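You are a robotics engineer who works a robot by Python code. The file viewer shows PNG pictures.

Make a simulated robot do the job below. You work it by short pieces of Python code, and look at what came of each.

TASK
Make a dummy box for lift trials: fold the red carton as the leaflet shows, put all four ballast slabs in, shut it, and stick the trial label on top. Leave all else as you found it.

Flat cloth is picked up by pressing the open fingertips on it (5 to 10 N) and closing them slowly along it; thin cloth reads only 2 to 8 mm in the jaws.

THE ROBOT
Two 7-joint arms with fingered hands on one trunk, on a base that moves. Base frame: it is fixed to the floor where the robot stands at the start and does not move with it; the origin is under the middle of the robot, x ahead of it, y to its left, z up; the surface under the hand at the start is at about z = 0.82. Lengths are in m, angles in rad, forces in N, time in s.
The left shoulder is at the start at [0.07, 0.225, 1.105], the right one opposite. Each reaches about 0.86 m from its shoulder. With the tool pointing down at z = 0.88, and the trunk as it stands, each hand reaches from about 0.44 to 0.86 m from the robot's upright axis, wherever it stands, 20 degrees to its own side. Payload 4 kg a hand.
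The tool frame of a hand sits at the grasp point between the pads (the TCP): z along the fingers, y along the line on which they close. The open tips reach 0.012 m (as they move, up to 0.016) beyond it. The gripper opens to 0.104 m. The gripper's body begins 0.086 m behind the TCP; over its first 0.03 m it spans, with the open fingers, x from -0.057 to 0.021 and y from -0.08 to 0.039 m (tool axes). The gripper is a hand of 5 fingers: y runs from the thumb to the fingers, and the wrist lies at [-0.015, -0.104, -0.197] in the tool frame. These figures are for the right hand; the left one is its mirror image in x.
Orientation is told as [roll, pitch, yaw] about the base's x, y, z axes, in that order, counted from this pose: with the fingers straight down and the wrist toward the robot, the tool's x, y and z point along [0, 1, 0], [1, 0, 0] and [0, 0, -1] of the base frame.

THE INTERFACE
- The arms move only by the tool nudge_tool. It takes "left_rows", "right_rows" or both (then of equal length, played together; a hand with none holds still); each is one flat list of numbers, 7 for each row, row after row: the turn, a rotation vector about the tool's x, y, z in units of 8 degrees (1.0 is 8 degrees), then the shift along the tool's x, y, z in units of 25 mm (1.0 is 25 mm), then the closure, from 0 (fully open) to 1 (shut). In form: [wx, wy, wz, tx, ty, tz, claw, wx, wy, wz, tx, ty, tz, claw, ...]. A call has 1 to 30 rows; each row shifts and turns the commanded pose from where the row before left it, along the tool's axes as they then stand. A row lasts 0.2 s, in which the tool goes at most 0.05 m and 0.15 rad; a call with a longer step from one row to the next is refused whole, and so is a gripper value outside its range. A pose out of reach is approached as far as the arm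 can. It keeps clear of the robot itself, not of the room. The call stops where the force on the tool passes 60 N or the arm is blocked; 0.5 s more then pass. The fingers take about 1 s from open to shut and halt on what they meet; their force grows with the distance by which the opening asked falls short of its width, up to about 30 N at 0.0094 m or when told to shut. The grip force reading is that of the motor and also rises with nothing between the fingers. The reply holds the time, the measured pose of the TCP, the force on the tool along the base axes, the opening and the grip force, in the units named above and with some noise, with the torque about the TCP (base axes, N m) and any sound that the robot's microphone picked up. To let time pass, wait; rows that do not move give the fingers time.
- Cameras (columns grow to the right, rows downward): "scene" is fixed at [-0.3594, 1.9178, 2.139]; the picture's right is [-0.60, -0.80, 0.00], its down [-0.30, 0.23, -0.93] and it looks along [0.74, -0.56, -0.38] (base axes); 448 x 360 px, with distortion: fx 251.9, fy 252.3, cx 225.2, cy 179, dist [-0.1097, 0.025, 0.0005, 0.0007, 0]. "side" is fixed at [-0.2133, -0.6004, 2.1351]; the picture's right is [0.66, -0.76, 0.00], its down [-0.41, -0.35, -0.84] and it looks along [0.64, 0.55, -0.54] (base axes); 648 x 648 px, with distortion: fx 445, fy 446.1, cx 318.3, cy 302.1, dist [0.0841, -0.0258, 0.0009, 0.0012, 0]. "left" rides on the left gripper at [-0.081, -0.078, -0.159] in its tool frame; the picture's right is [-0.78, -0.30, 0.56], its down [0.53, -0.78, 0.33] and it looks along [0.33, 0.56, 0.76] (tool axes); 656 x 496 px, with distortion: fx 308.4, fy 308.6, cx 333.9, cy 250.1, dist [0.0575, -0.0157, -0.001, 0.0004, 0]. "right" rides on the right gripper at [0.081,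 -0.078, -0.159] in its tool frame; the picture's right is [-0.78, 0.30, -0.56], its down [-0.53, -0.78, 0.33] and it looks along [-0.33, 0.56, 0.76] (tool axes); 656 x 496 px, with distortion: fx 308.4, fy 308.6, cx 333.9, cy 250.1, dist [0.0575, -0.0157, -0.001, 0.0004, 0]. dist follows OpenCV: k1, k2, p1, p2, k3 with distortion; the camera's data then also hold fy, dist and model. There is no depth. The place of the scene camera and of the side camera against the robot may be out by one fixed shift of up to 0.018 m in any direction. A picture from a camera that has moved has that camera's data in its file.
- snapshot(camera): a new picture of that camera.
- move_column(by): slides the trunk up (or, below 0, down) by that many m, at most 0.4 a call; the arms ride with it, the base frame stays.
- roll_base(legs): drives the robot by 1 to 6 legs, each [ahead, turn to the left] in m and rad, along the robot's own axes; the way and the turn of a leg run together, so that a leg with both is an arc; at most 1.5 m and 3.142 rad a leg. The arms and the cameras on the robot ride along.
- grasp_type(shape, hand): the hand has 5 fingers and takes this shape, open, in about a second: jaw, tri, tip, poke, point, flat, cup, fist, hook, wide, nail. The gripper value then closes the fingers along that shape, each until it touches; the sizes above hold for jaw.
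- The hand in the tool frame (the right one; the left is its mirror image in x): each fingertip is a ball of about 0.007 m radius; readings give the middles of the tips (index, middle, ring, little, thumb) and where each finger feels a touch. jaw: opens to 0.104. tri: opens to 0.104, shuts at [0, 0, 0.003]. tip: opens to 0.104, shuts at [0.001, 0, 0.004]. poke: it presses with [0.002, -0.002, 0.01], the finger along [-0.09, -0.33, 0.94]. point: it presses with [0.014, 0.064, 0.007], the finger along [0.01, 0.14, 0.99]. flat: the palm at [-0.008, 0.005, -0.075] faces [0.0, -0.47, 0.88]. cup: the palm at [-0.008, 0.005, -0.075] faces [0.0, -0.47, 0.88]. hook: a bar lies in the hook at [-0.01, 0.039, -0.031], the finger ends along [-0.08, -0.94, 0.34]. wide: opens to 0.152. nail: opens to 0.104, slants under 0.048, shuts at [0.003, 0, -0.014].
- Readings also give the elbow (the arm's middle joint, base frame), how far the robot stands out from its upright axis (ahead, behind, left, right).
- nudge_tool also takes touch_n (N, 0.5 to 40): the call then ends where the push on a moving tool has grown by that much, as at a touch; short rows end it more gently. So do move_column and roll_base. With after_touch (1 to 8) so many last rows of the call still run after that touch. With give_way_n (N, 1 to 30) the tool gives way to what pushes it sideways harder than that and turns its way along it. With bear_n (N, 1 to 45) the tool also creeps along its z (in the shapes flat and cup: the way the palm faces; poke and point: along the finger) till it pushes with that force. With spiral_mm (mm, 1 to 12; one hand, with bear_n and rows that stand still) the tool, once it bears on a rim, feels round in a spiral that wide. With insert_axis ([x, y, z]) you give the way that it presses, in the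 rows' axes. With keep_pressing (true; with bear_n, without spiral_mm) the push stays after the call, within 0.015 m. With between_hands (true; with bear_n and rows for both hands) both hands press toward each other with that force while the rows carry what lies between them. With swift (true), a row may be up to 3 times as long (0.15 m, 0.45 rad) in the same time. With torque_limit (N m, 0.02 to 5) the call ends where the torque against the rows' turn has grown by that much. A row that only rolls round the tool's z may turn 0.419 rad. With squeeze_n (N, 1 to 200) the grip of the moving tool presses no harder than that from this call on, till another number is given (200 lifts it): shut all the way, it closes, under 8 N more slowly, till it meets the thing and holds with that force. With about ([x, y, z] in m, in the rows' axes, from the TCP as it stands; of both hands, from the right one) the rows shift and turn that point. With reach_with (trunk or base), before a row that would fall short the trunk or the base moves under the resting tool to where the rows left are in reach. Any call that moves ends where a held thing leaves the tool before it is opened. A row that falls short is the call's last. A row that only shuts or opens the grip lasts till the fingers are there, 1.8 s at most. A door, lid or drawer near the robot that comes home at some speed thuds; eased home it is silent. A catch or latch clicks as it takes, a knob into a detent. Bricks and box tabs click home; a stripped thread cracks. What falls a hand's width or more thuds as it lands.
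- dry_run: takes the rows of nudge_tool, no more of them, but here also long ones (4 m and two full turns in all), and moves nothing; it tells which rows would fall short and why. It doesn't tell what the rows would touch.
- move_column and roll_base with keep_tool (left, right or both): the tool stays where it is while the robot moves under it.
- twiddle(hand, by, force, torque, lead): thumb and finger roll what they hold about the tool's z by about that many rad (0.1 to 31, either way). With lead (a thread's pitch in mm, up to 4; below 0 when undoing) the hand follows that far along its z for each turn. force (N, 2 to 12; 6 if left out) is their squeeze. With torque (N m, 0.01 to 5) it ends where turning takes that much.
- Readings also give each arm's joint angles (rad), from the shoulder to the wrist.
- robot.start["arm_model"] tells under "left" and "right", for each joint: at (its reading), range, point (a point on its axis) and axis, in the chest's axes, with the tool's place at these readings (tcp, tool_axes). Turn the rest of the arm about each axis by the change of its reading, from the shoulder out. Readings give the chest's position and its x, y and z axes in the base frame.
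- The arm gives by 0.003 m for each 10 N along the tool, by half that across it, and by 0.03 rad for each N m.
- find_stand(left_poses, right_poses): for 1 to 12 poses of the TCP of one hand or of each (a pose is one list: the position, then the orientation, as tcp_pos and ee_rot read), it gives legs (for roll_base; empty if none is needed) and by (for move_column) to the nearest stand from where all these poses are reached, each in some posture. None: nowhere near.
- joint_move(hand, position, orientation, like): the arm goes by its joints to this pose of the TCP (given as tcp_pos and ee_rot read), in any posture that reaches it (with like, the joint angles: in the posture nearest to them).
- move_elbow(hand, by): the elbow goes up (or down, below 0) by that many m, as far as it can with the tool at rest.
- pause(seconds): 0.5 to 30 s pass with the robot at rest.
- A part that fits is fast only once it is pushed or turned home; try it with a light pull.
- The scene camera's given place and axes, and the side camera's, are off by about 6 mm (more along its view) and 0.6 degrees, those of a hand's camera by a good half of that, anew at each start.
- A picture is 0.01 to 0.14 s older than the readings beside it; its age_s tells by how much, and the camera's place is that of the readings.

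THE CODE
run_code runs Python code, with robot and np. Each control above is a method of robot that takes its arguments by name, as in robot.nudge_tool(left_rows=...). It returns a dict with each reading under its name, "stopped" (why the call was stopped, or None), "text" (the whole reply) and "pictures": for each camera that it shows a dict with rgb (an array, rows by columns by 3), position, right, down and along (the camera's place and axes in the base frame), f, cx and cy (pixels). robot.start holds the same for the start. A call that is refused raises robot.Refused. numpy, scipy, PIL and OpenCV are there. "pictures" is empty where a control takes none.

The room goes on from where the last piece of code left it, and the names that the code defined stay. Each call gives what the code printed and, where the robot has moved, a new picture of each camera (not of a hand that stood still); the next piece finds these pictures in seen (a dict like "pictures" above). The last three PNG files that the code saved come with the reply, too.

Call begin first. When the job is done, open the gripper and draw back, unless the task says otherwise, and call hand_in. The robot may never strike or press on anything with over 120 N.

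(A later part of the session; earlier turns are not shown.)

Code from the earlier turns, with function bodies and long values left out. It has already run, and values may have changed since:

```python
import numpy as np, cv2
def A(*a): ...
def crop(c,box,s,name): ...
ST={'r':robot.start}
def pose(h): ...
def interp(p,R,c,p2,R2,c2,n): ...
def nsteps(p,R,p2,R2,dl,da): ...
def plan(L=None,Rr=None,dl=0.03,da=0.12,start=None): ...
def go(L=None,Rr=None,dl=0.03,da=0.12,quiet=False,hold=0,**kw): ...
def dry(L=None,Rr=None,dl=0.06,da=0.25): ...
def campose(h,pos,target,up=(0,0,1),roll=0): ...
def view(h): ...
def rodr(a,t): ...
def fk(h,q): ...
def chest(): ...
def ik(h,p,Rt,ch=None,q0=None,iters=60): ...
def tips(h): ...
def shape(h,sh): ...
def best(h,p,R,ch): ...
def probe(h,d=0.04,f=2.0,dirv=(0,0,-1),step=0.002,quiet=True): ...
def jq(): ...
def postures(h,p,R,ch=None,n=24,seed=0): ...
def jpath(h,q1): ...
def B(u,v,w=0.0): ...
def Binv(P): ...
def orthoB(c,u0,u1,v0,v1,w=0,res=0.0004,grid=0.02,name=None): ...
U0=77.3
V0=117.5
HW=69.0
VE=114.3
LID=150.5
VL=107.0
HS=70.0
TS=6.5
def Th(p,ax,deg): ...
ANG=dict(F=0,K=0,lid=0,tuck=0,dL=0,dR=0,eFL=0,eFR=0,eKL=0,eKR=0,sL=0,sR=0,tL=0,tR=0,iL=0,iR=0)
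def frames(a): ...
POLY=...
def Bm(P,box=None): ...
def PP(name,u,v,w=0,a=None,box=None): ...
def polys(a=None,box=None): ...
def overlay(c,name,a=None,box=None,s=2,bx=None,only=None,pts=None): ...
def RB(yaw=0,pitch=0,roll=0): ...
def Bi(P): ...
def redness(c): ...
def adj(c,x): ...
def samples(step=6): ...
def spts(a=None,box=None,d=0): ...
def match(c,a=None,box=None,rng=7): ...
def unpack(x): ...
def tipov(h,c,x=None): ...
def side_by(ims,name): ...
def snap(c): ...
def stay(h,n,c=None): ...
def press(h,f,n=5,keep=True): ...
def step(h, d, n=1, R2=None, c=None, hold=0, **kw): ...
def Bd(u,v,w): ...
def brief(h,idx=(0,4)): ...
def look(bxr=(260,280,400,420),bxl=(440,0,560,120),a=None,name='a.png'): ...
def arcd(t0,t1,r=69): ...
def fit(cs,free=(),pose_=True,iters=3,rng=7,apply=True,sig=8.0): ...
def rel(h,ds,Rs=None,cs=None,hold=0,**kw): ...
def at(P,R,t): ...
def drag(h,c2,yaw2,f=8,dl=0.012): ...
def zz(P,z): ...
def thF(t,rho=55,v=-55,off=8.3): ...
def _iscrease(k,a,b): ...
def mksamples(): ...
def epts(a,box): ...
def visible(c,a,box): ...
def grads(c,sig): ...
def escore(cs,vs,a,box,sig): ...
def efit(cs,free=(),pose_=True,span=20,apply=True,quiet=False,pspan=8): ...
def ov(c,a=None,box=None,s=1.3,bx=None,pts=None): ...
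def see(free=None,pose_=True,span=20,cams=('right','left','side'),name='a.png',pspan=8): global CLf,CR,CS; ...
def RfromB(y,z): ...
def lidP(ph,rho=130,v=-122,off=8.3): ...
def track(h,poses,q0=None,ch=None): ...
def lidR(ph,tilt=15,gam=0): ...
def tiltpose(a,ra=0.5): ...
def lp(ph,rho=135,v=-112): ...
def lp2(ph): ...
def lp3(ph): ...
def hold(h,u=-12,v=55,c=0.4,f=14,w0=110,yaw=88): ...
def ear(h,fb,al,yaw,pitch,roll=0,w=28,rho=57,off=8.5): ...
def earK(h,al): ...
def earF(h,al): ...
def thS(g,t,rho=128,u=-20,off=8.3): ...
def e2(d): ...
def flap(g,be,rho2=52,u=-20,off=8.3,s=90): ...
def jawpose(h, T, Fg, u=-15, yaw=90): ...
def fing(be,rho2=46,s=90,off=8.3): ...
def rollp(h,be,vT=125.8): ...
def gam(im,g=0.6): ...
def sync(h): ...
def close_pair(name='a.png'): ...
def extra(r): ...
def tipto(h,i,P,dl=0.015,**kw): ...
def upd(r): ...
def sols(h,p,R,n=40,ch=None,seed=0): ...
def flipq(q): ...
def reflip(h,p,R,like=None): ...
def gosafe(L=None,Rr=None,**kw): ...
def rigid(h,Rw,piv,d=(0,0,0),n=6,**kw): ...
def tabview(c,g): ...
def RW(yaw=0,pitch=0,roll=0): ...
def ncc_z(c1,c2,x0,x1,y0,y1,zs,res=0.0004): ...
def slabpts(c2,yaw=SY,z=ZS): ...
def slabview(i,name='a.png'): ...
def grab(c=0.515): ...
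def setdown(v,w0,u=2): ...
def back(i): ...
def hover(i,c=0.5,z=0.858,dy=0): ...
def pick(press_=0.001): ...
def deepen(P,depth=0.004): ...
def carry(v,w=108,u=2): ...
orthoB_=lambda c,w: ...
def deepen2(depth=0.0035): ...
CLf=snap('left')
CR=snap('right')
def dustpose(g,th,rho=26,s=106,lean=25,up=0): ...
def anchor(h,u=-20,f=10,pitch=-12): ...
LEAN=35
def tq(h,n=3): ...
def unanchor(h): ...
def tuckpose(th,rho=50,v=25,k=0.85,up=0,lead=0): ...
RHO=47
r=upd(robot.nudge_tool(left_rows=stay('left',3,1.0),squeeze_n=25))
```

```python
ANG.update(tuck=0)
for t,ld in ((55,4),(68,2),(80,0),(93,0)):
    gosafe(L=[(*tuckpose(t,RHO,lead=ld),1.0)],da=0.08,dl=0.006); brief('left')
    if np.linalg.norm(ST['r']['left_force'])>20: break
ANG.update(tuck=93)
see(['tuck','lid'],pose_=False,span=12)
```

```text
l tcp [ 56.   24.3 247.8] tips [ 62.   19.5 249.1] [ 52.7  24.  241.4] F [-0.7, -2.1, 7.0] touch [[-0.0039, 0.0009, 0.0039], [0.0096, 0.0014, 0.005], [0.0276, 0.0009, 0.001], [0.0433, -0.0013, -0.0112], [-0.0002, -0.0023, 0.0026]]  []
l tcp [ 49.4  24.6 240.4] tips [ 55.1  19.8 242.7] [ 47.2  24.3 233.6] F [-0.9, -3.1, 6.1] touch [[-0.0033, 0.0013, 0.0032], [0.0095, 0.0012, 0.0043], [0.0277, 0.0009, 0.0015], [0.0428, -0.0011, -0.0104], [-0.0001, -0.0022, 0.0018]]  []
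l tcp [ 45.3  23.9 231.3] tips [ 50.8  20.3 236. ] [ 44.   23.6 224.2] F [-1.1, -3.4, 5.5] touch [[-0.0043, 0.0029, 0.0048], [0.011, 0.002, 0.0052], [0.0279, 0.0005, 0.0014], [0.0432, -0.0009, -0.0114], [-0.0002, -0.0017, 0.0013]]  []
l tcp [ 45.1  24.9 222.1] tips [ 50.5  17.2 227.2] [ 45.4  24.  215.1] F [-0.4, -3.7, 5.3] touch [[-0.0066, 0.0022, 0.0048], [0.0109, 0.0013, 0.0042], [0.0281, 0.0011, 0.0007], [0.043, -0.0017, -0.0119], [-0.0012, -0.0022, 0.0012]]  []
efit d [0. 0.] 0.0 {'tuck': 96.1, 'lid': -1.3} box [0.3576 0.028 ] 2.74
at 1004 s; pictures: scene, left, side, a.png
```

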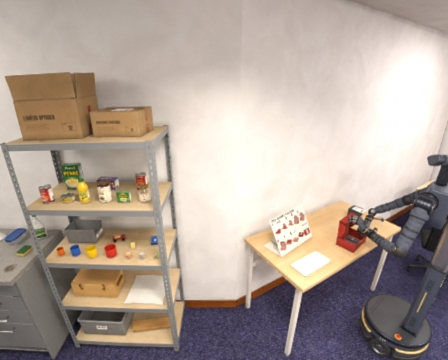

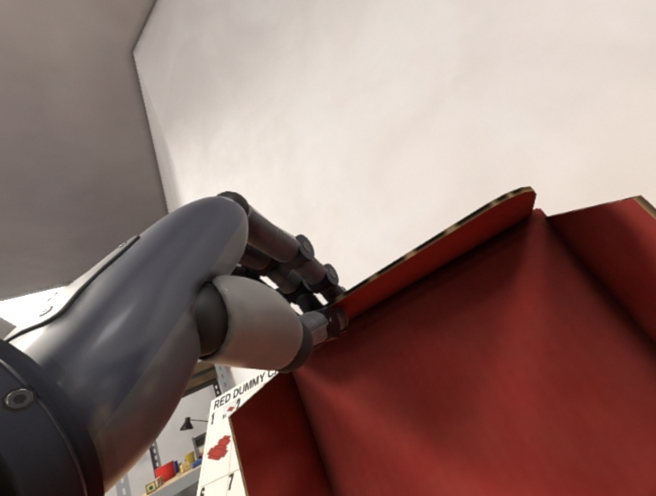

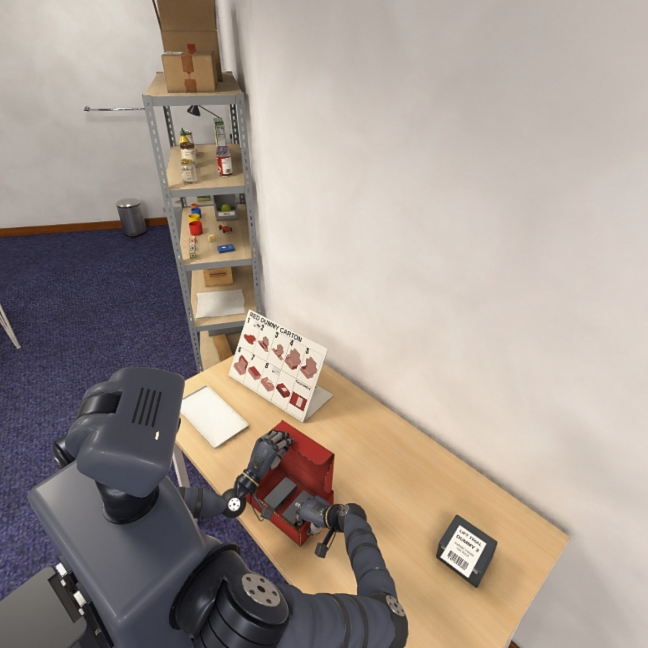

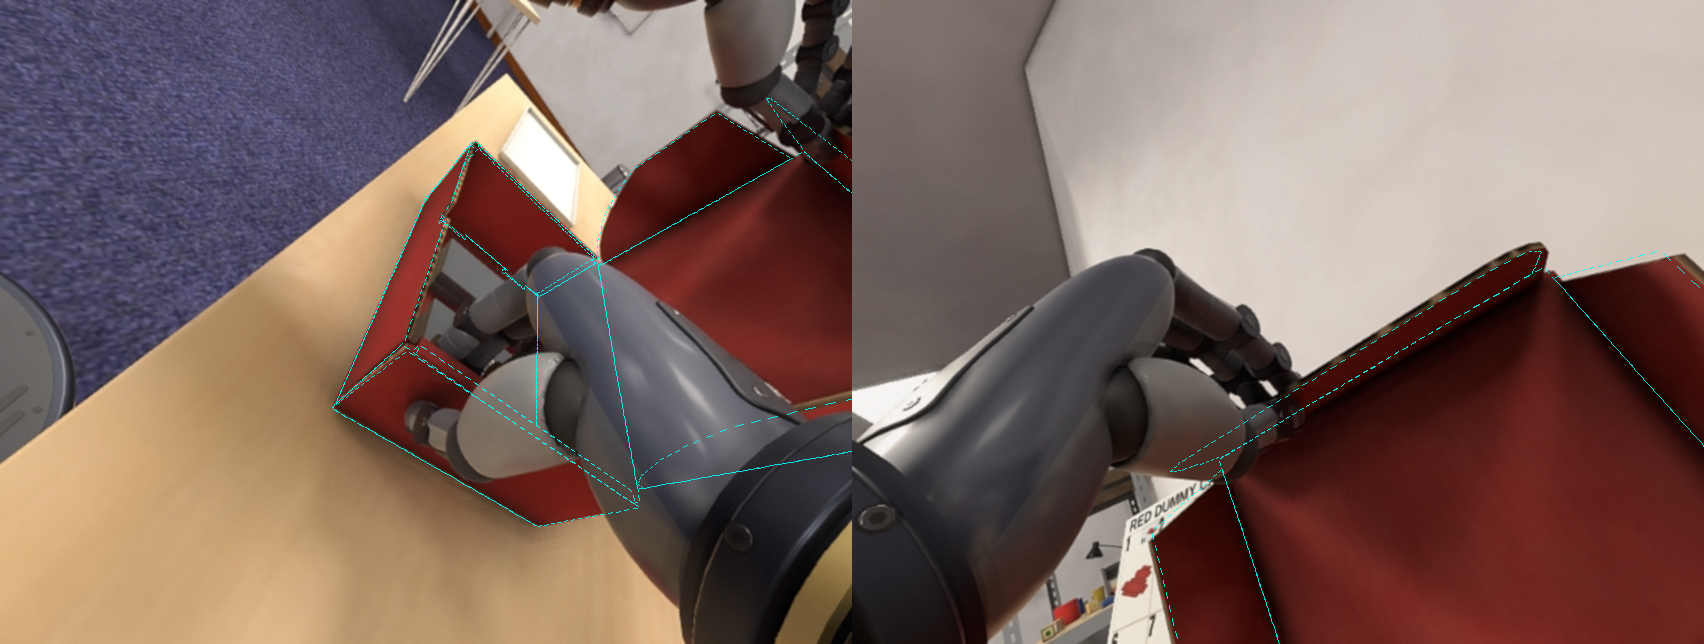

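```python
import inspect
jq(); brief('left'); brief('right')
wps=[(*tuckpose(t,47),1.0) for t in (85,77,69,62,58)]
r=gosafe(L=wps,dl=0.015,hold=2); brief('left'); print(tq('left'))
r=upd(robot.nudge_tool(left_rows=stay('left',4,0.7),squeeze_n=200)); brief('left')
r=gosafe(L=[(*tuckpose(58,47,up=0.05),0.7)],dl=0.015); brief('left'); jq()
see(free=['K','lid','tuck','dL','dR'],pose_=True,span=45)
```

```text
left [0.038, 0.44, -0.766, 1.58, -1.916, -0.981, 2.215] elbow [-0.0463, 0.2462, 1.0904]
right [0.752, 0.382, -1.395, 1.19, 1.819, -0.698, -1.344] elbow [0.1481, -0.4323, 1.1707]
chest [-0.1412, -0.1072, 1.3953] [-0.1404, -0.1059, 0.0]
l tcp [ 45.1  24.9 222.1] tips [ 50.5  17.2 227.2] [ 45.4  24.  215.1] F [-0.4, -3.7, 5.3] touch [[-0.0066, 0.0022, 0.0048], [0.0109, 0.0013, 0.0042], [0.0281, 0.0011, 0.0007], [0.043, -0.0017, -0.0119], [-0.0012, -0.0022, 0.0012]]  []
r tcp [ -48.3 -112.2   44.3] tips [ -53.4 -102.    42.6] [ -47.7 -121.8   40.1] F [-1.5, 1.5, 7.1] touch [[0.0055, 0.0048, 0.002], [-0.0104, 0.0049, 0.0031], [-0.0286, 0.0056, -0.0024], [-0.0428, 0.0078, -0.0141], [-0.0016, -0.0051, 0.0028]]  []
l tcp [ 54.   27.3 245.6] tips [ 60.6  20.4 245.9] [ 51.3  27.9 238.8] F [0.57, -5.16, 1.89] touch [[-0.0068, 0.0011, 0.0055], [0.0123, 0.0, 0.0056], [0.0276, 0.001, 0.0009], [0.0431, -0.0022, -0.0104], [0.0009, -0.0028, 0.0015]]  []
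[ 0.237 -0.023 -0.097]
l tcp [ 53.7  25.7 246.7] tips [ 72.9  19.7 259.4] [ 38.5  25.1 227.8] F [-0.14, -0.26, 0.27] touch None  []
l tcp [ 19.9  27.1 283.3] tips [ 38.9  20.8 296. ] [  4.9  27.  264.2] F [-0.9, -0.1, 0.0] touch None  []
left [-0.019, 0.485, -0.572, 2.196, -0.705, -0.92, 1.047] elbow [-0.0613, 0.2626, 1.0955]
right [0.752, 0.384, -1.393, 1.19, 1.82, -0.698, -1.344] elbow [0.1481, -0.4323, 1.1707]
chest [-0.1391, -0.1063, 1.3955] [-0.1404, -0.1059, 0.0]
efit d [ 1.6 -0.8] -0.45 {'K': 87.7, 'lid': -2.6, 'tuck': 61.3, 'dL': 78.5, 'dR': 78.6} box [0.3593 0.0273] 2.29
at 1012 s; pictures: scene, left, side, a.png
```

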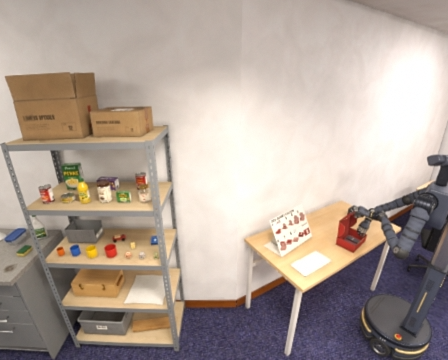

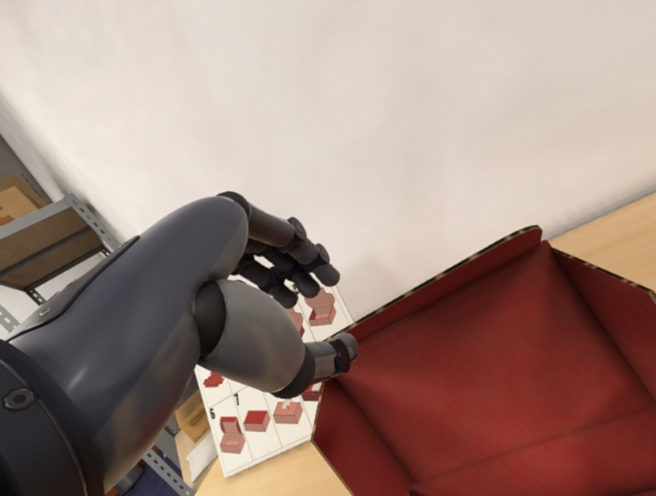

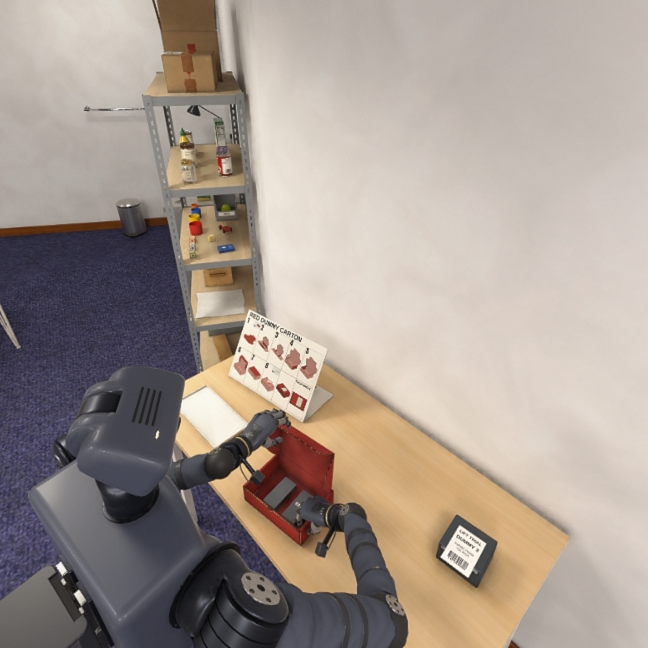

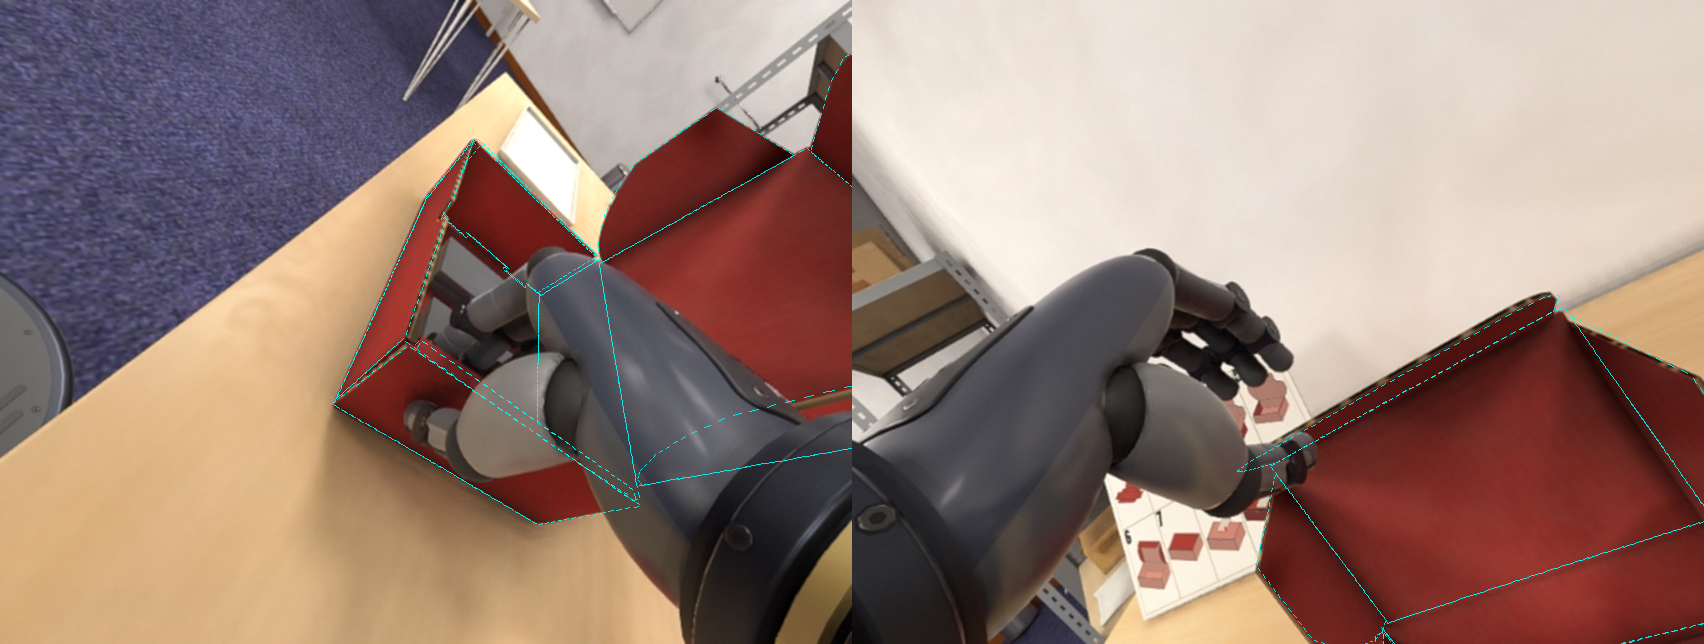

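```python
np.set_printoptions(precision=1,suppress=True)
for k,v in POLY.items(): print(k, np.round(np.array(v,float),1).tolist())
print(U0,V0,HW,VE,LID,VL,HS,TS)
def PB(name,u,v,w=0,a=None): return Bi(PP(name,u,v,w,a))
for phi in (95,80,70,60,55,50,45,40,35,30,25,20,15,10,5,0):
    a={'K':90,'lid':90-phi}
    print(phi,'lidtip',PB('lid',296.8,0,0,a),'tuck61',PB('tuck',360,0,0,{**a,'tuck':61}),'tuck90',PB('tuck',360,0,0,{**a,'tuck':90}),'tuck103',PB('tuck',360,0,0,{**a,'tuck':103}))
np.set_printoptions(precision=4,suppress=True)
```

```text
base [[-77.3, -117.5], [77.3, -117.5], [77.3, 117.5], [-77.3, 117.5]]
F [[-77.3, -114.3], [-77.3, 114.3], [-146.0, 114.3], [-146.0, 10.0], [-139.0, 7.0], [-136.0, 0.0], [-139.0, -7.0], [-146.0, -10.0], [-146.0, -114.3]]
K [[77.3, -114.3], [146.3, -114.3], [146.3, 114.3], [77.3, 114.3]]
lid [[146.3, -107.0], [296.8, -107.0], [296.8, 107.0], [146.3, 107.0]]
tuck [[296.8, -101.5], [338.0, -101.5], [353.5, -95.0], [360.0, -80.0], [360.0, 80.0], [353.5, 95.0], [338.0, 101.5], [296.8, 101.5]]
eFL [[-79.8, 114.3], [-79.8, 182.5], [-84.0, 186.5], [-128.3, 186.5], [-140.8, 162.0], [-144.0, 114.3]]
eKL [[79.8, 114.3], [79.8, 182.5], [84.0, 186.5], [128.3, 186.5], [140.8, 162.0], [144.0, 114.3]]
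dL [[149.0, 107.0], [151.5, 117.0], [158.0, 128.0], [175.0, 146.0], [193.0, 158.0], [211.0, 166.5], [269.0, 166.5], [290.0, 107.0]]
sL [[-78.3, 117.5], [-78.3, 187.5], [78.3, 187.5], [78.3, 117.5]]
tL [[-74.0, 187.5], [-74.0, 194.0], [74.0, 194.0], [74.0, 187.5]]
iL [[-74.0, 194.0], [-71.0, 260.7], [-55.0, 260.7], [-54.0, 264.0], [-28.0, 264.0], [-27.0, 260.7], [27.0, 260.7], [28.0, 264.0], [54.0, 264.0], [55.0, 260.7], [71.0, 260.7], [74.0, 194.0]]
eFR [[-79.8, -114.3], [-79.8, -182.5], [-84.0, -186.5], [-128.3, -186.5], [-140.8, -162.0], [-144.0, -114.3]]
eKR [[79.8, -114.3], [79.8, -182.5], [84.0, -186.5], [128.3, -186.5], [140.8, -162.0], [144.0, -114.3]]
dR [[149.0, -107.0], [151.5, -117.0], [158.0, -128.0], [175.0, -146.0], [193.0, -158.0], [211.0, -166.5], [269.0, -166.5], [290.0, -107.0]]
sR [[-78.3, -117.5], [-78.3, -187.5], [78.3, -187.5], [78.3, -117.5]]
tR [[-74.0, -187.5], [-74.0, -194.0], [74.0, -194.0], [74.0, -187.5]]
iR [[-74.0, -194.0], [-71.0, -260.7], [-55.0, -260.7], [-54.0, -264.0], [-28.0, -264.0], [-27.0, -260.7], [27.0, -260.7], [28.0, -264.0], [54.0, -264.0], [55.0, -260.7], [71.0, -260.7], [74.0, -194.0]]
77.3 117.5 69.0 114.3 150.5 107.0 70.0 6.5
95 lidtip [ 90.4   0.  218.9] tuck61 [ 38.   -0.  254.3] tuck90 [ 27.5   0.  224.4] tuck103 [ 27.8   0.  210.1]
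80 lidtip [ 51.2   0.  217.2] tuck61 [ -8.6   0.  237.8] tuck90 [-11.1   0.  206.2] tuck103 [ -7.    0.  192.5]
70 lidtip [ 25.8  -0.  210.4] tuck61 [-36.6   0.  220.3] tuck90 [-33.6   0.  188.8] tuck103 [-27.2   0.  176. ]
60 lidtip [  2.1   0.  199.3] tuck61 [-61.1  -0.  198.2] tuck90 [-52.7  -0.  167.7] tuck103 [-44.2   0.  156.2]
55 lidtip [ -9.   -0.  192.3] tuck61 [-71.9  -0.  185.7] tuck90 [-60.8  -0.  156. ] tuck103 [-51.3   0.  145.3]
50 lidtip [-19.4   0.  184.3] tuck61 [-81.5   0.  172.2] tuck90 [-67.9   0.  143.7] tuck103 [-57.5   0.  133.8]
45 lidtip [-29.1  -0.  175.4] tuck61 [-89.9   0.  158. ] tuck90 [-73.8  -0.  130.7] tuck103 [-62.6   0.  121.8]
40 lidtip [-38.    0.  165.7] tuck61 [-97.    0.  143.1] tuck90 [-78.6   0.  117.3] tuck103 [-66.7   0.  109.4]
35 lidtip [-46.    0.  155.3] tuck61 [-102.8   -0.   127.6] tuck90 [-82.2   0.  103.6] tuck103 [-69.7  -0.   96.7]
30 lidtip [-53.   -0.  144.3] tuck61 [-107.2   -0.   111.7] tuck90 [-84.6  -0.   89.5] tuck103 [-71.5  -0.   83.8]
25 lidtip [-59.1  -0.  132.6] tuck61 [-110.2   -0.    95.5] tuck90 [-85.8  -0.   75.3] tuck103 [-72.2  -0.   70.8]
20 lidtip [-64.1   0.  120.5] tuck61 [-111.8   -0.    79. ] tuck90 [-85.7   0.   61.1] tuck103 [-71.8   0.   57.7]
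15 lidtip [-68.1  -0.  108. ] tuck61 [-112.     0.    62.5] tuck90 [-84.4   0.   46.9] tuck103 [-70.3  -0.   44.8]
10 lidtip [-70.9   0.   95.1] tuck61 [-110.7    0.    46. ] tuck90 [-81.9  -0.   32.9] tuck103 [-67.6  -0.   32. ]
5 lidtip [-72.6  -0.   82.1] tuck61 [-108.    -0.    29.7] tuck90 [-78.1   0.   19.2] tuck103 [-63.8   0.   19.5]
0 lidtip [-73.2   0.   69. ] tuck61 [-103.8    0.    13.7] tuck90 [-73.2   0.    5.8] tuck103 [-59.    0.    7.4]
at 1012 s; pictures: none, as the robot has not moved
```

```python
unanchor('right'); brief('right')
def lidgeo(phi,K=89.0):
    hinge=A(U0+69*np.cos(np.radians(K)),69*np.sin(np.radians(K)))
    f=np.radians(phi); d=A(-np.cos(f),np.sin(f)); n=A(np.sin(f),np.cos(f))
    return hinge,d,n
def lidpose(phi,s,pitch,c,v=0,off=8.5,K=89.0):
    hinge,d,n=lidgeo(phi,K); P=hinge+d*(150.5-s)+n*off
    R=RB(0,pitch); t=A(0,0.007+0.052*(1-c),0.004)
    return at(Bm((P[0],v,P[1])),R,t),R,c
R=RB(90,-12)
r=gosafe(Rr=[(Bm((-50,-190,130)),R,0.9)],dl=0.025); brief('right')
p,R,c=lidpose(95,12,3,0.1,off=22,K=87.7)
pl,Rl=pose('left')
wps=[(pl+A(0,0,0.03),Rl,0.5),(p+A(-0.01,0,0.115),RB(0,-20),0.1),(p+A(0,0,0.08),R,0.1)]
print(dry(L=wps+[(p,R,c)]))
r=gosafe(L=wps,dl=0.025); brief('left'); jq()
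see(free=['K','lid','tuck','dL','dR'],pose_=True,span=15)
```

```text
r tcp [ -57.9 -152.2  138.4] tips [ -63.9 -125.6  140.3] [ -57.5 -178.4  129.8] F [-0.1, 0.5, -0.4] touch None  []
r tcp [ -49.6 -190.3  130.3] tips [ -55.9 -177.6  128.9] [ -49.7 -204.4  124.3] F [-0.6, -0.4, -0.4] touch None  []
7 rows: every row is in reach
left fingertips at the last pose, as now bent (base frame): [[0.443, 0.025, 1.03], [0.443, 0.042, 1.03], [0.442, 0.059, 1.034], [0.444, 0.074, 1.046], [0.396, 0.029, 1.034]]
{'stopped': None, 'text': 'every row is in reach\nleft fingertips at the last pose, as now bent (base frame): [[0.443, 0.025, 1.03], [0.443, 0.042, 1.03], [0.442, 0.059, 1.034], [0.444, 0.074, 1.046], [0.396, 0.029, 1.034]]', 'every row is in reach': '', 'left fingertips at the last pose, as now bent (base frame)': [[0.443, 0.025, 1.03], [0.443, 0.042, 1.03], [0.442, 0.059, 1.034], [0.444, 0.074, 1.046], [0.396, 0.029, 1.034]], 'pictures': {}}
l tcp [ 62.2   1.8 292.6] tips [115.9  -4.5 285.7] [  6.9   2.1 292.6] F [0.3, -0.2, -0.4] touch None  []
left [0.595, 0.262, -0.485, 1.873, 0.222, -1.758, 0.567] elbow [0.1262, 0.1949, 1.138]
right [0.833, 0.679, -1.349, 1.527, 1.833, -0.775, -1.197] elbow [0.1322, -0.5247, 1.2173]
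chest [-0.1387, -0.1064, 1.3955] [-0.1404, -0.1059, 0.0]
efit d [0.1 0.7] 0.14 {'K': 87.7, 'lid': -2.6, 'tuck': 59.5, 'dL': 90.0, 'dR': 77.8} box [0.3594 0.028 ] 2.43
at 1019 s; pictures: scene, right, left, side, a.png
```

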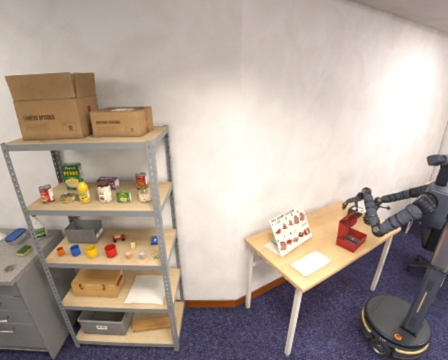

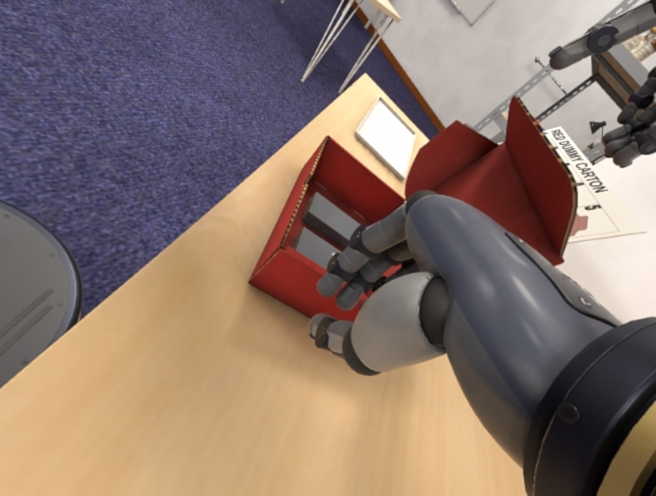

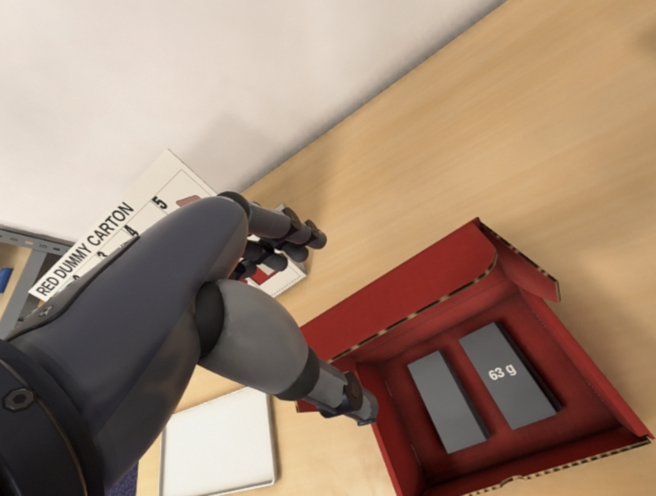

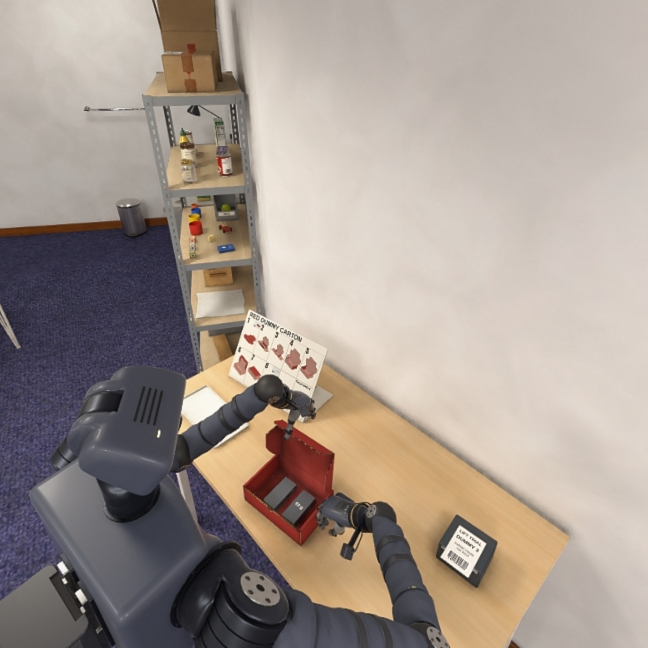

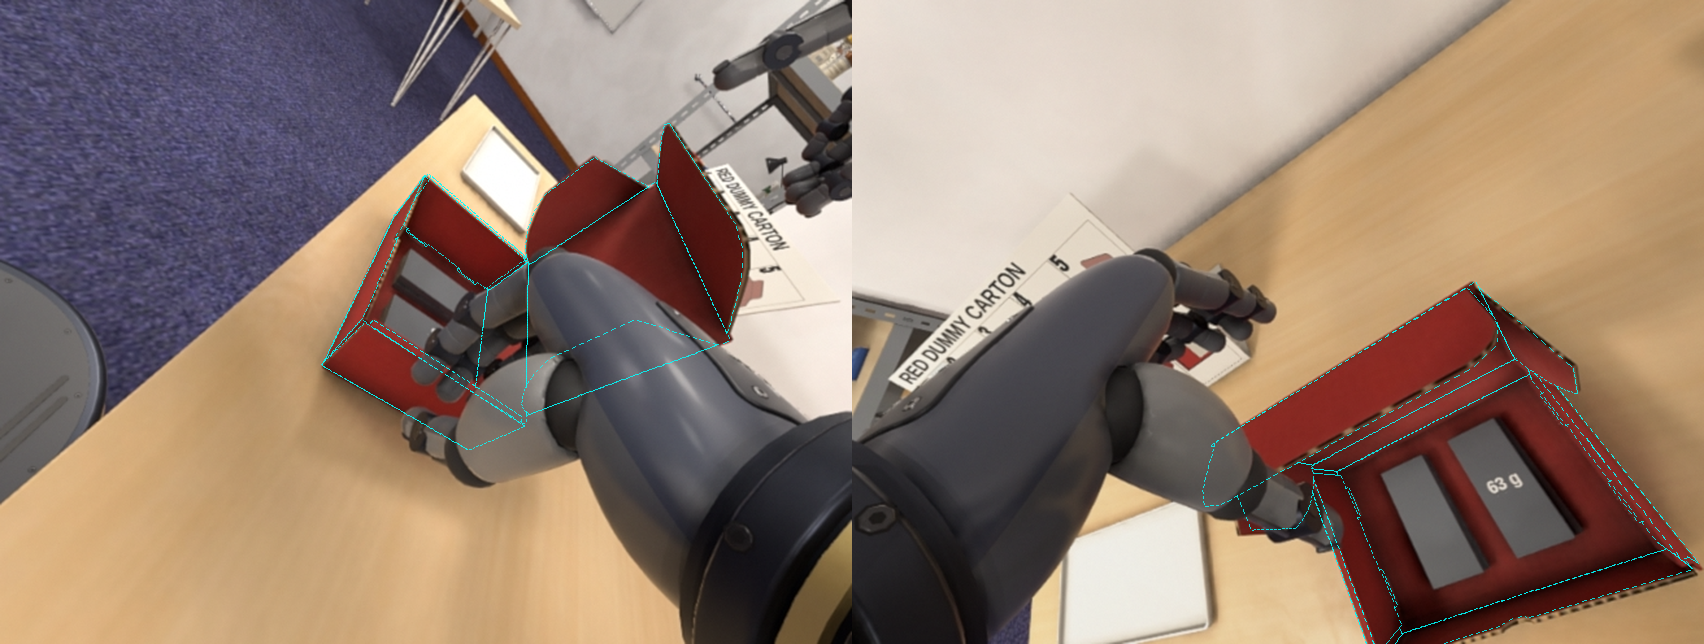

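```python
ANG['dL']=79
print([np.round(j['range'],2).tolist() for j in robot.start['arm_model']['left']['joints']] if 'joints' in robot.start['arm_model']['left'] else robot.start['arm_model']['left'].keys())
p,R,c=lidpose(95,14,0,0.1,off=20,K=87.7)
r=gosafe(L=[(p,R,c)],dl=0.015,touch_n=3); brief('left',(0,1,4)); jq()
for phi,s in ((93,14),(85,15),(78,16),(72,17),(67,18)):
    r=gosafe(L=[lidpose(phi,s,0,0.1,K=88)],dl=0.008,hold=3); print(phi,end=' '); brief('left',(1,))
ANG['lid']=180-67-ANG['K']
see(free=['K','lid','tuck','dR'],pose_=True,span=12)
```

```text
dict_keys(['at', 'range', 'point', 'axis', 'slides', 'tcp', 'tool_axes'])
l tcp [ 58.8  -0.6 206.8] tips [112.9  -6.5 203.1] [112.4  10.8 202.7] [  3.6  -0.7 203.6] F [-0.5, 0.2, -1.0] touch None  []
left [0.419, 0.29, -0.534, 1.815, 0.105, -1.485, 0.613] elbow [0.0767, 0.2028, 1.1104]
right [0.833, 0.679, -1.349, 1.527, 1.833, -0.775, -1.197] elbow [0.1322, -0.5247, 1.2173]
chest [-0.1392, -0.1063, 1.3955] [-0.1404, -0.1059, 0.0]
93 l tcp [ 42.6  -1.  208.8] tips [ 96.4   9.8 204.9] F [0.21, -0.19, 0.37] touch [[-0.0068, 0.0447, -0.0078], None, None, None, None]  []
85 l tcp [ 20.4   0.2 208.2] tips [ 74.1  10.9 204.2] F [0.34, -0.12, 0.36] touch [[-0.007, 0.046, -0.0082], None, None, None, None]  []
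78 l tcp [  7.2   0.2 208.5] tips [ 60.8  10.8 204.5] F [0.62, 0.11, 0.79] touch [[-0.0065, 0.0473, 0.0028], [0.0103, 0.0475, 0.0052], None, None, None]  []
72 l tcp [ -7.4  -1.1 201.4] tips [ 46.3   9.6 197.5] F [1.16, 0.18, 0.83] touch [[-0.0066, 0.043, -0.0102], None, None, None, None]  []
67 l tcp [-19.2   0.3 199.6] tips [ 34.5  10.9 195.5] F [1.25, 0.07, 0.46] touch [[-0.0057, 0.0473, 0.0053], None, None, None, None]  []
efit d [-13.    1.2] 0.6 {'K': 83.7, 'lid': 25.1, 'tuck': 53.9, 'dR': 77.2} box [0.3464 0.0287] 3.03
at 1030 s; pictures: scene, left, side, a.png
```

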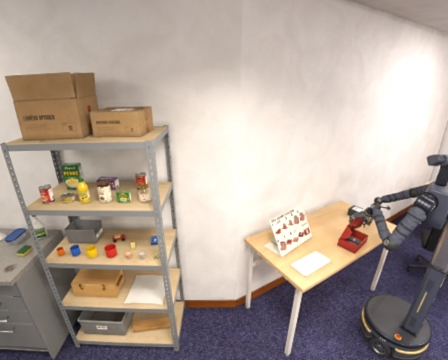

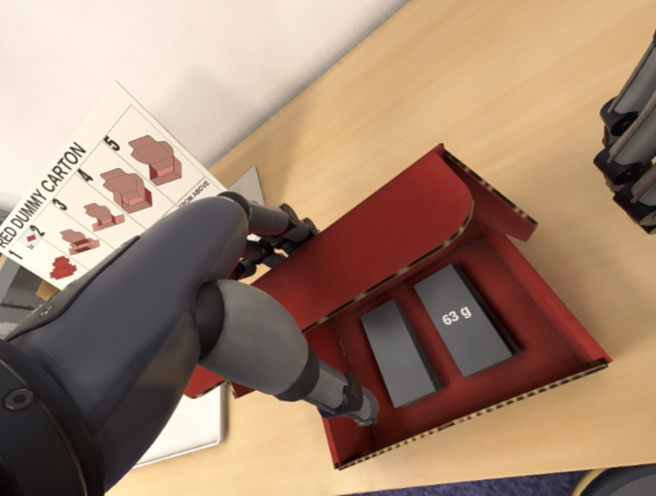

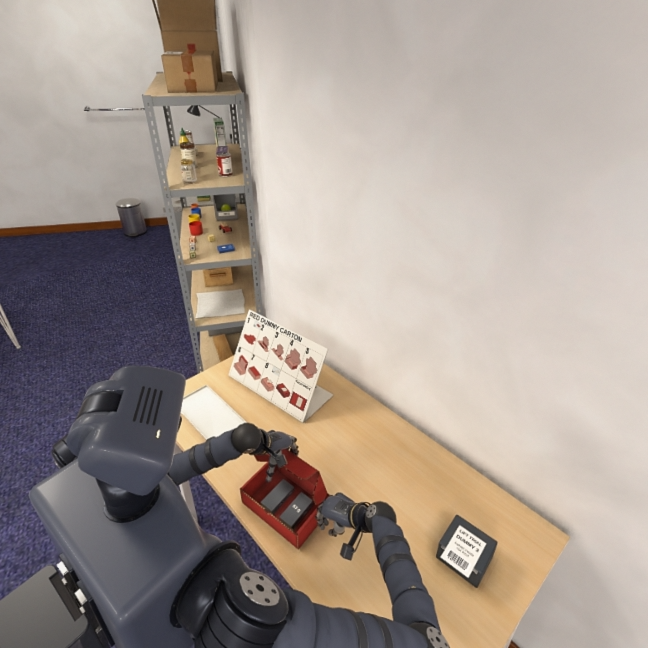

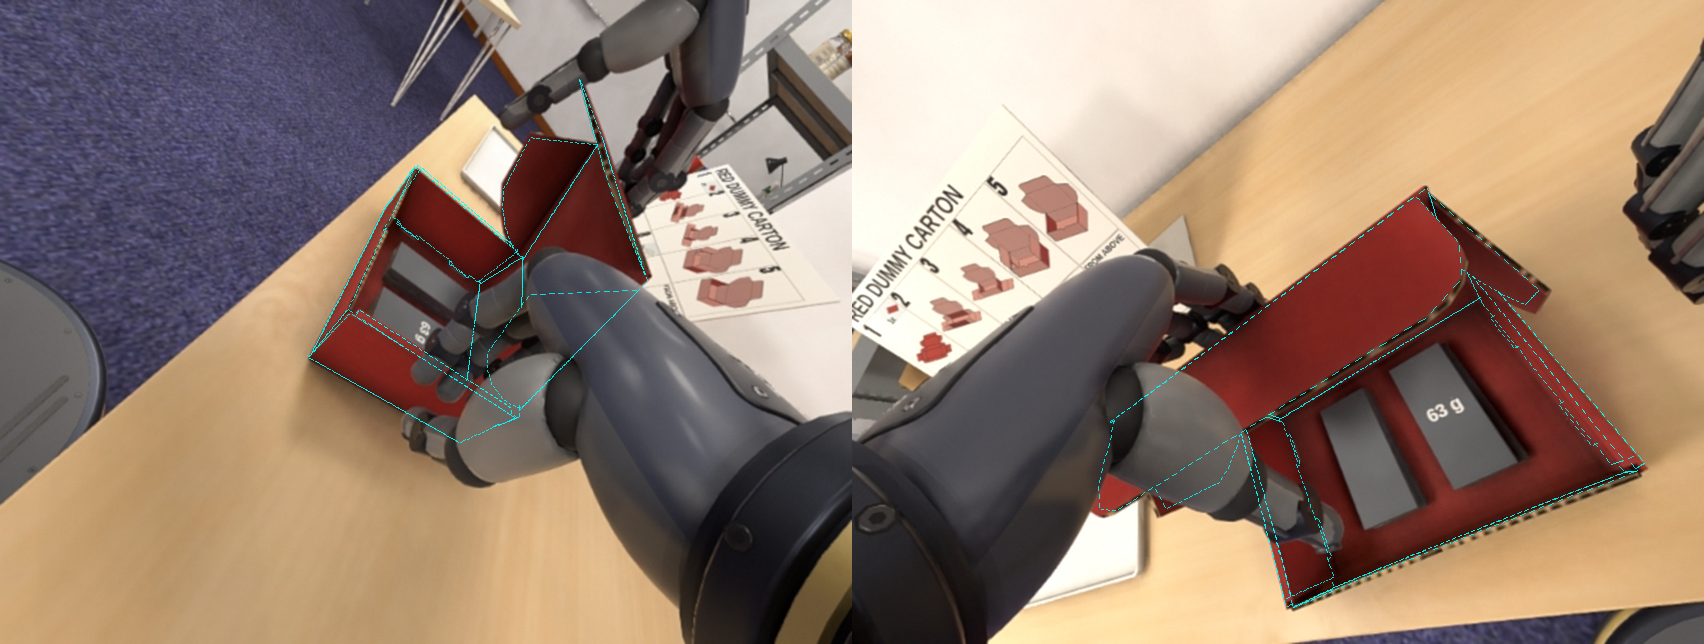

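```python
see(free=['K','lid','tuck','dR','dL','F'],pose_=True,span=8,pspan=4)
see(free=['K','lid','tuck','dR','dL','F'],pose_=True,span=4,pspan=3)
side_by([crop(CR,(300,60,540,300),3.5,'b.png'),crop(CLf,(400,120,640,380),3.3,'b.png')],'b.png')
```

```text
efit d [-1.3  0. ] -0.21 {'K': 83.4, 'lid': 24.9, 'tuck': 54.7, 'dR': 77.5, 'dL': 74.1, 'F': 88.6} box [0.3451 0.0286] 2.82
efit d [-0.2 -0.1] -0.02 {'K': 83.4, 'lid': 24.8, 'tuck': 55.1, 'dR': 77.7, 'dL': 74.2, 'F': 88.9} box [0.3449 0.0285] 2.8
at 1030 s; pictures: a.png, b.png
```

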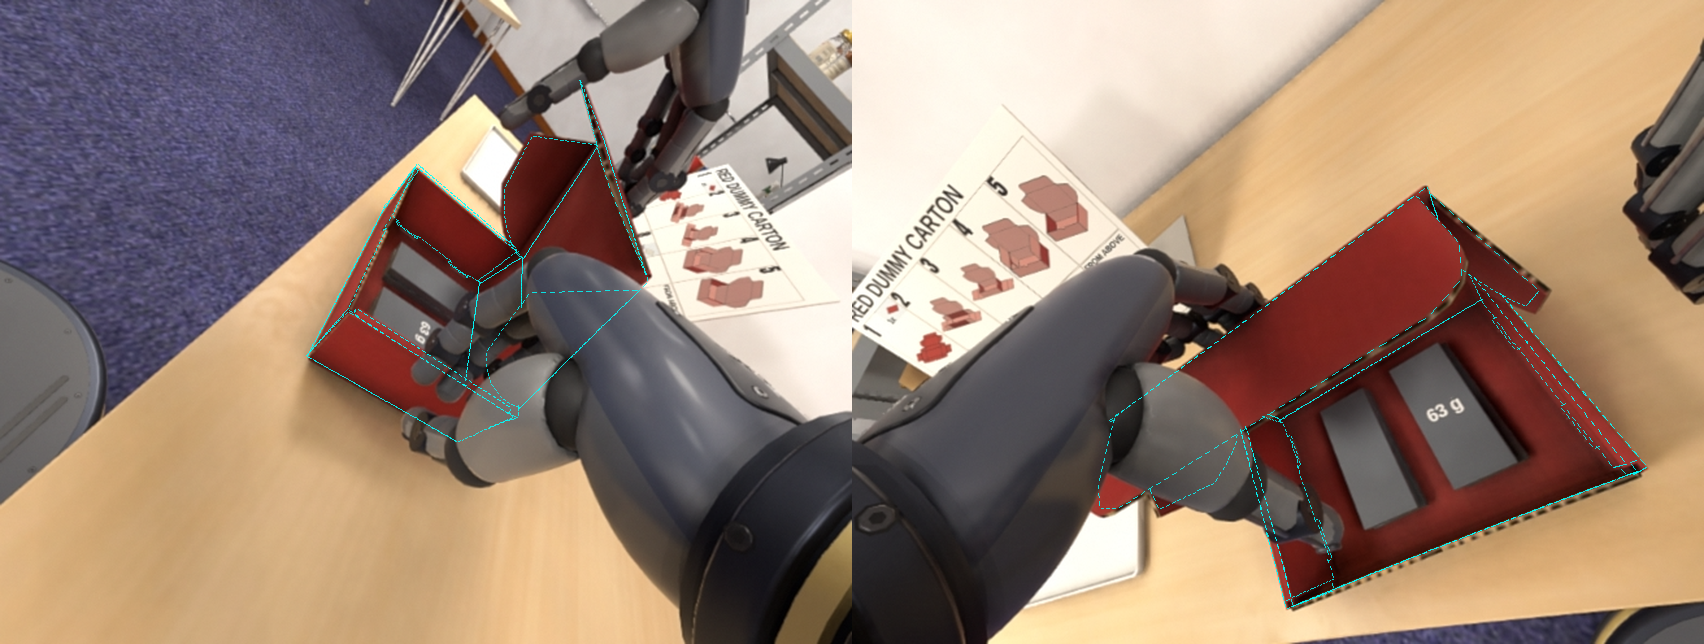

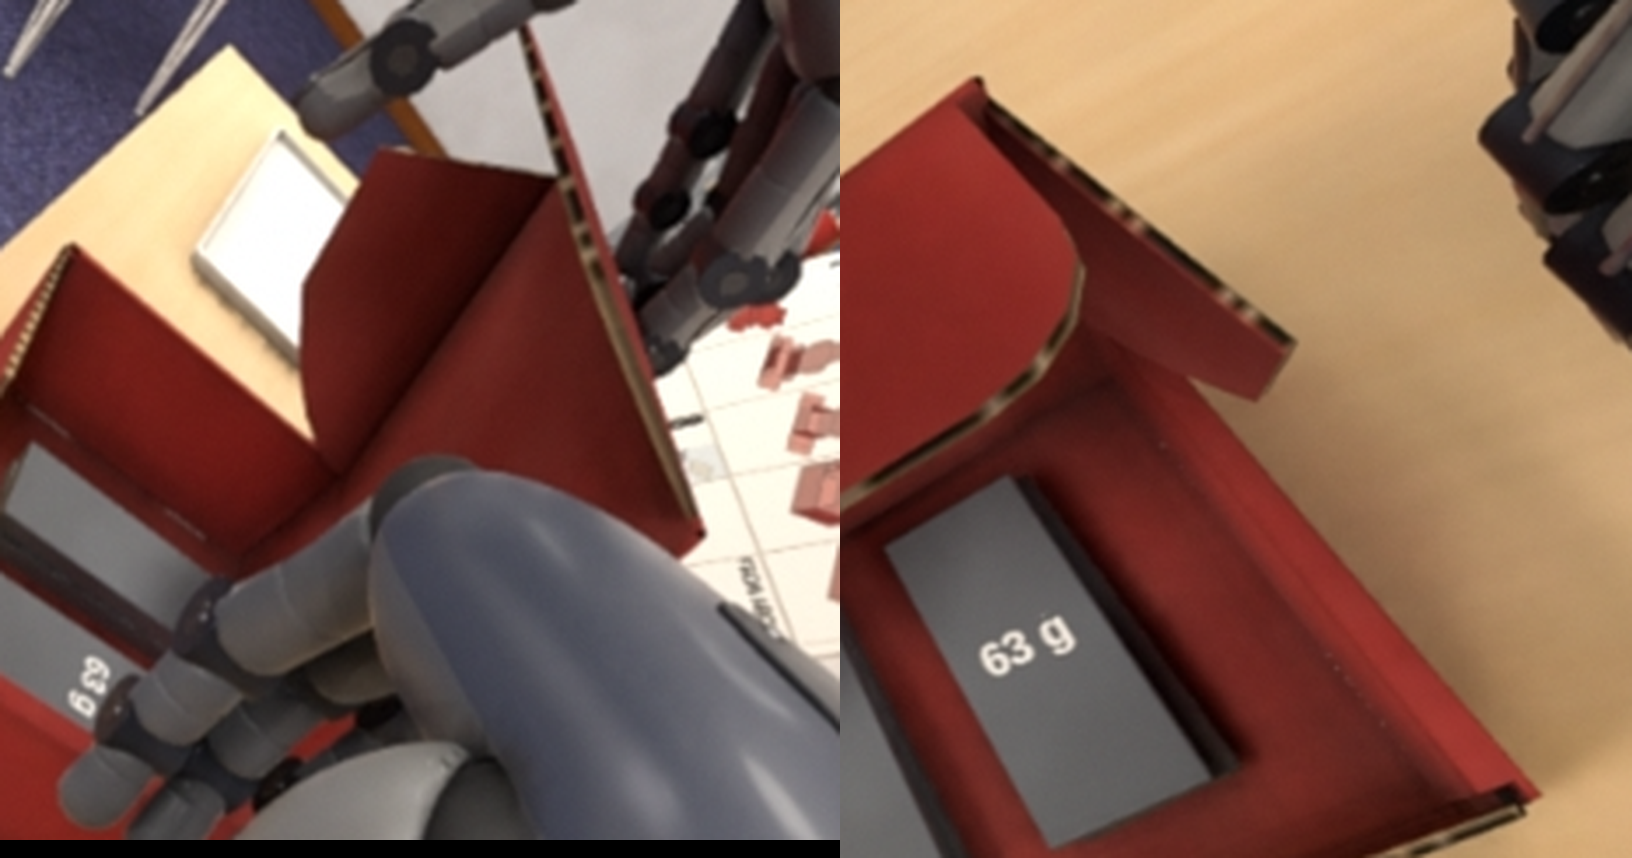

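```python
brief('left',(0,1))
r=gosafe(L=[lidpose(69,22,-4,0.1,K=85)],dl=0.005,hold=3); brief('left',(0,1))
r=gosafe(L=[lidpose(65,25,-6,0.1,K=85)],dl=0.005,hold=3); brief('left',(0,1))
ANG['lid']=180-66-ANG['K']
see(free=['K','lid','tuck','dR','dL'],pose_=True,span=12,pspan=8)
side_by([crop(CR,(300,60,540,300),3.5,'b.png'),crop(CLf,(400,120,640,380),3.3,'b.png')],'b.png')
```

```text
l tcp [ -4.8  -0.8 199.6] tips [ 47.7  -6.7 195.3] [ 49.    9.4 195.5] F [1.25, 0.07, 0.46] touch [[-0.0057, 0.0473, 0.0053], None, None, None, None]  []
l tcp [ -8.3   1.9 191.1] tips [ 45.4  -4.2 191. ] [ 45.6  12.2 190.9] F [1.22, -0.17, 0.17] touch [[-0.0051, 0.0487, 0.0055], None, None, None, None]  []
l tcp [-16.   -1.3 184.7] tips [ 37.7  -7.  186.3] [ 37.8   9.4 186.4] F [0.91, 0.0, 0.78] touch [[-0.0076, 0.042, -0.019], None, None, None, None]  []
efit d [-10.1  -1.3] 0.05 {'K': 80.7, 'lid': 30.6, 'tuck': 55.1, 'dR': 77.2, 'dL': 70.9} box [0.3349 0.0267] 2.85
at 1033 s; pictures: scene, left, side, a.png, b.png
```

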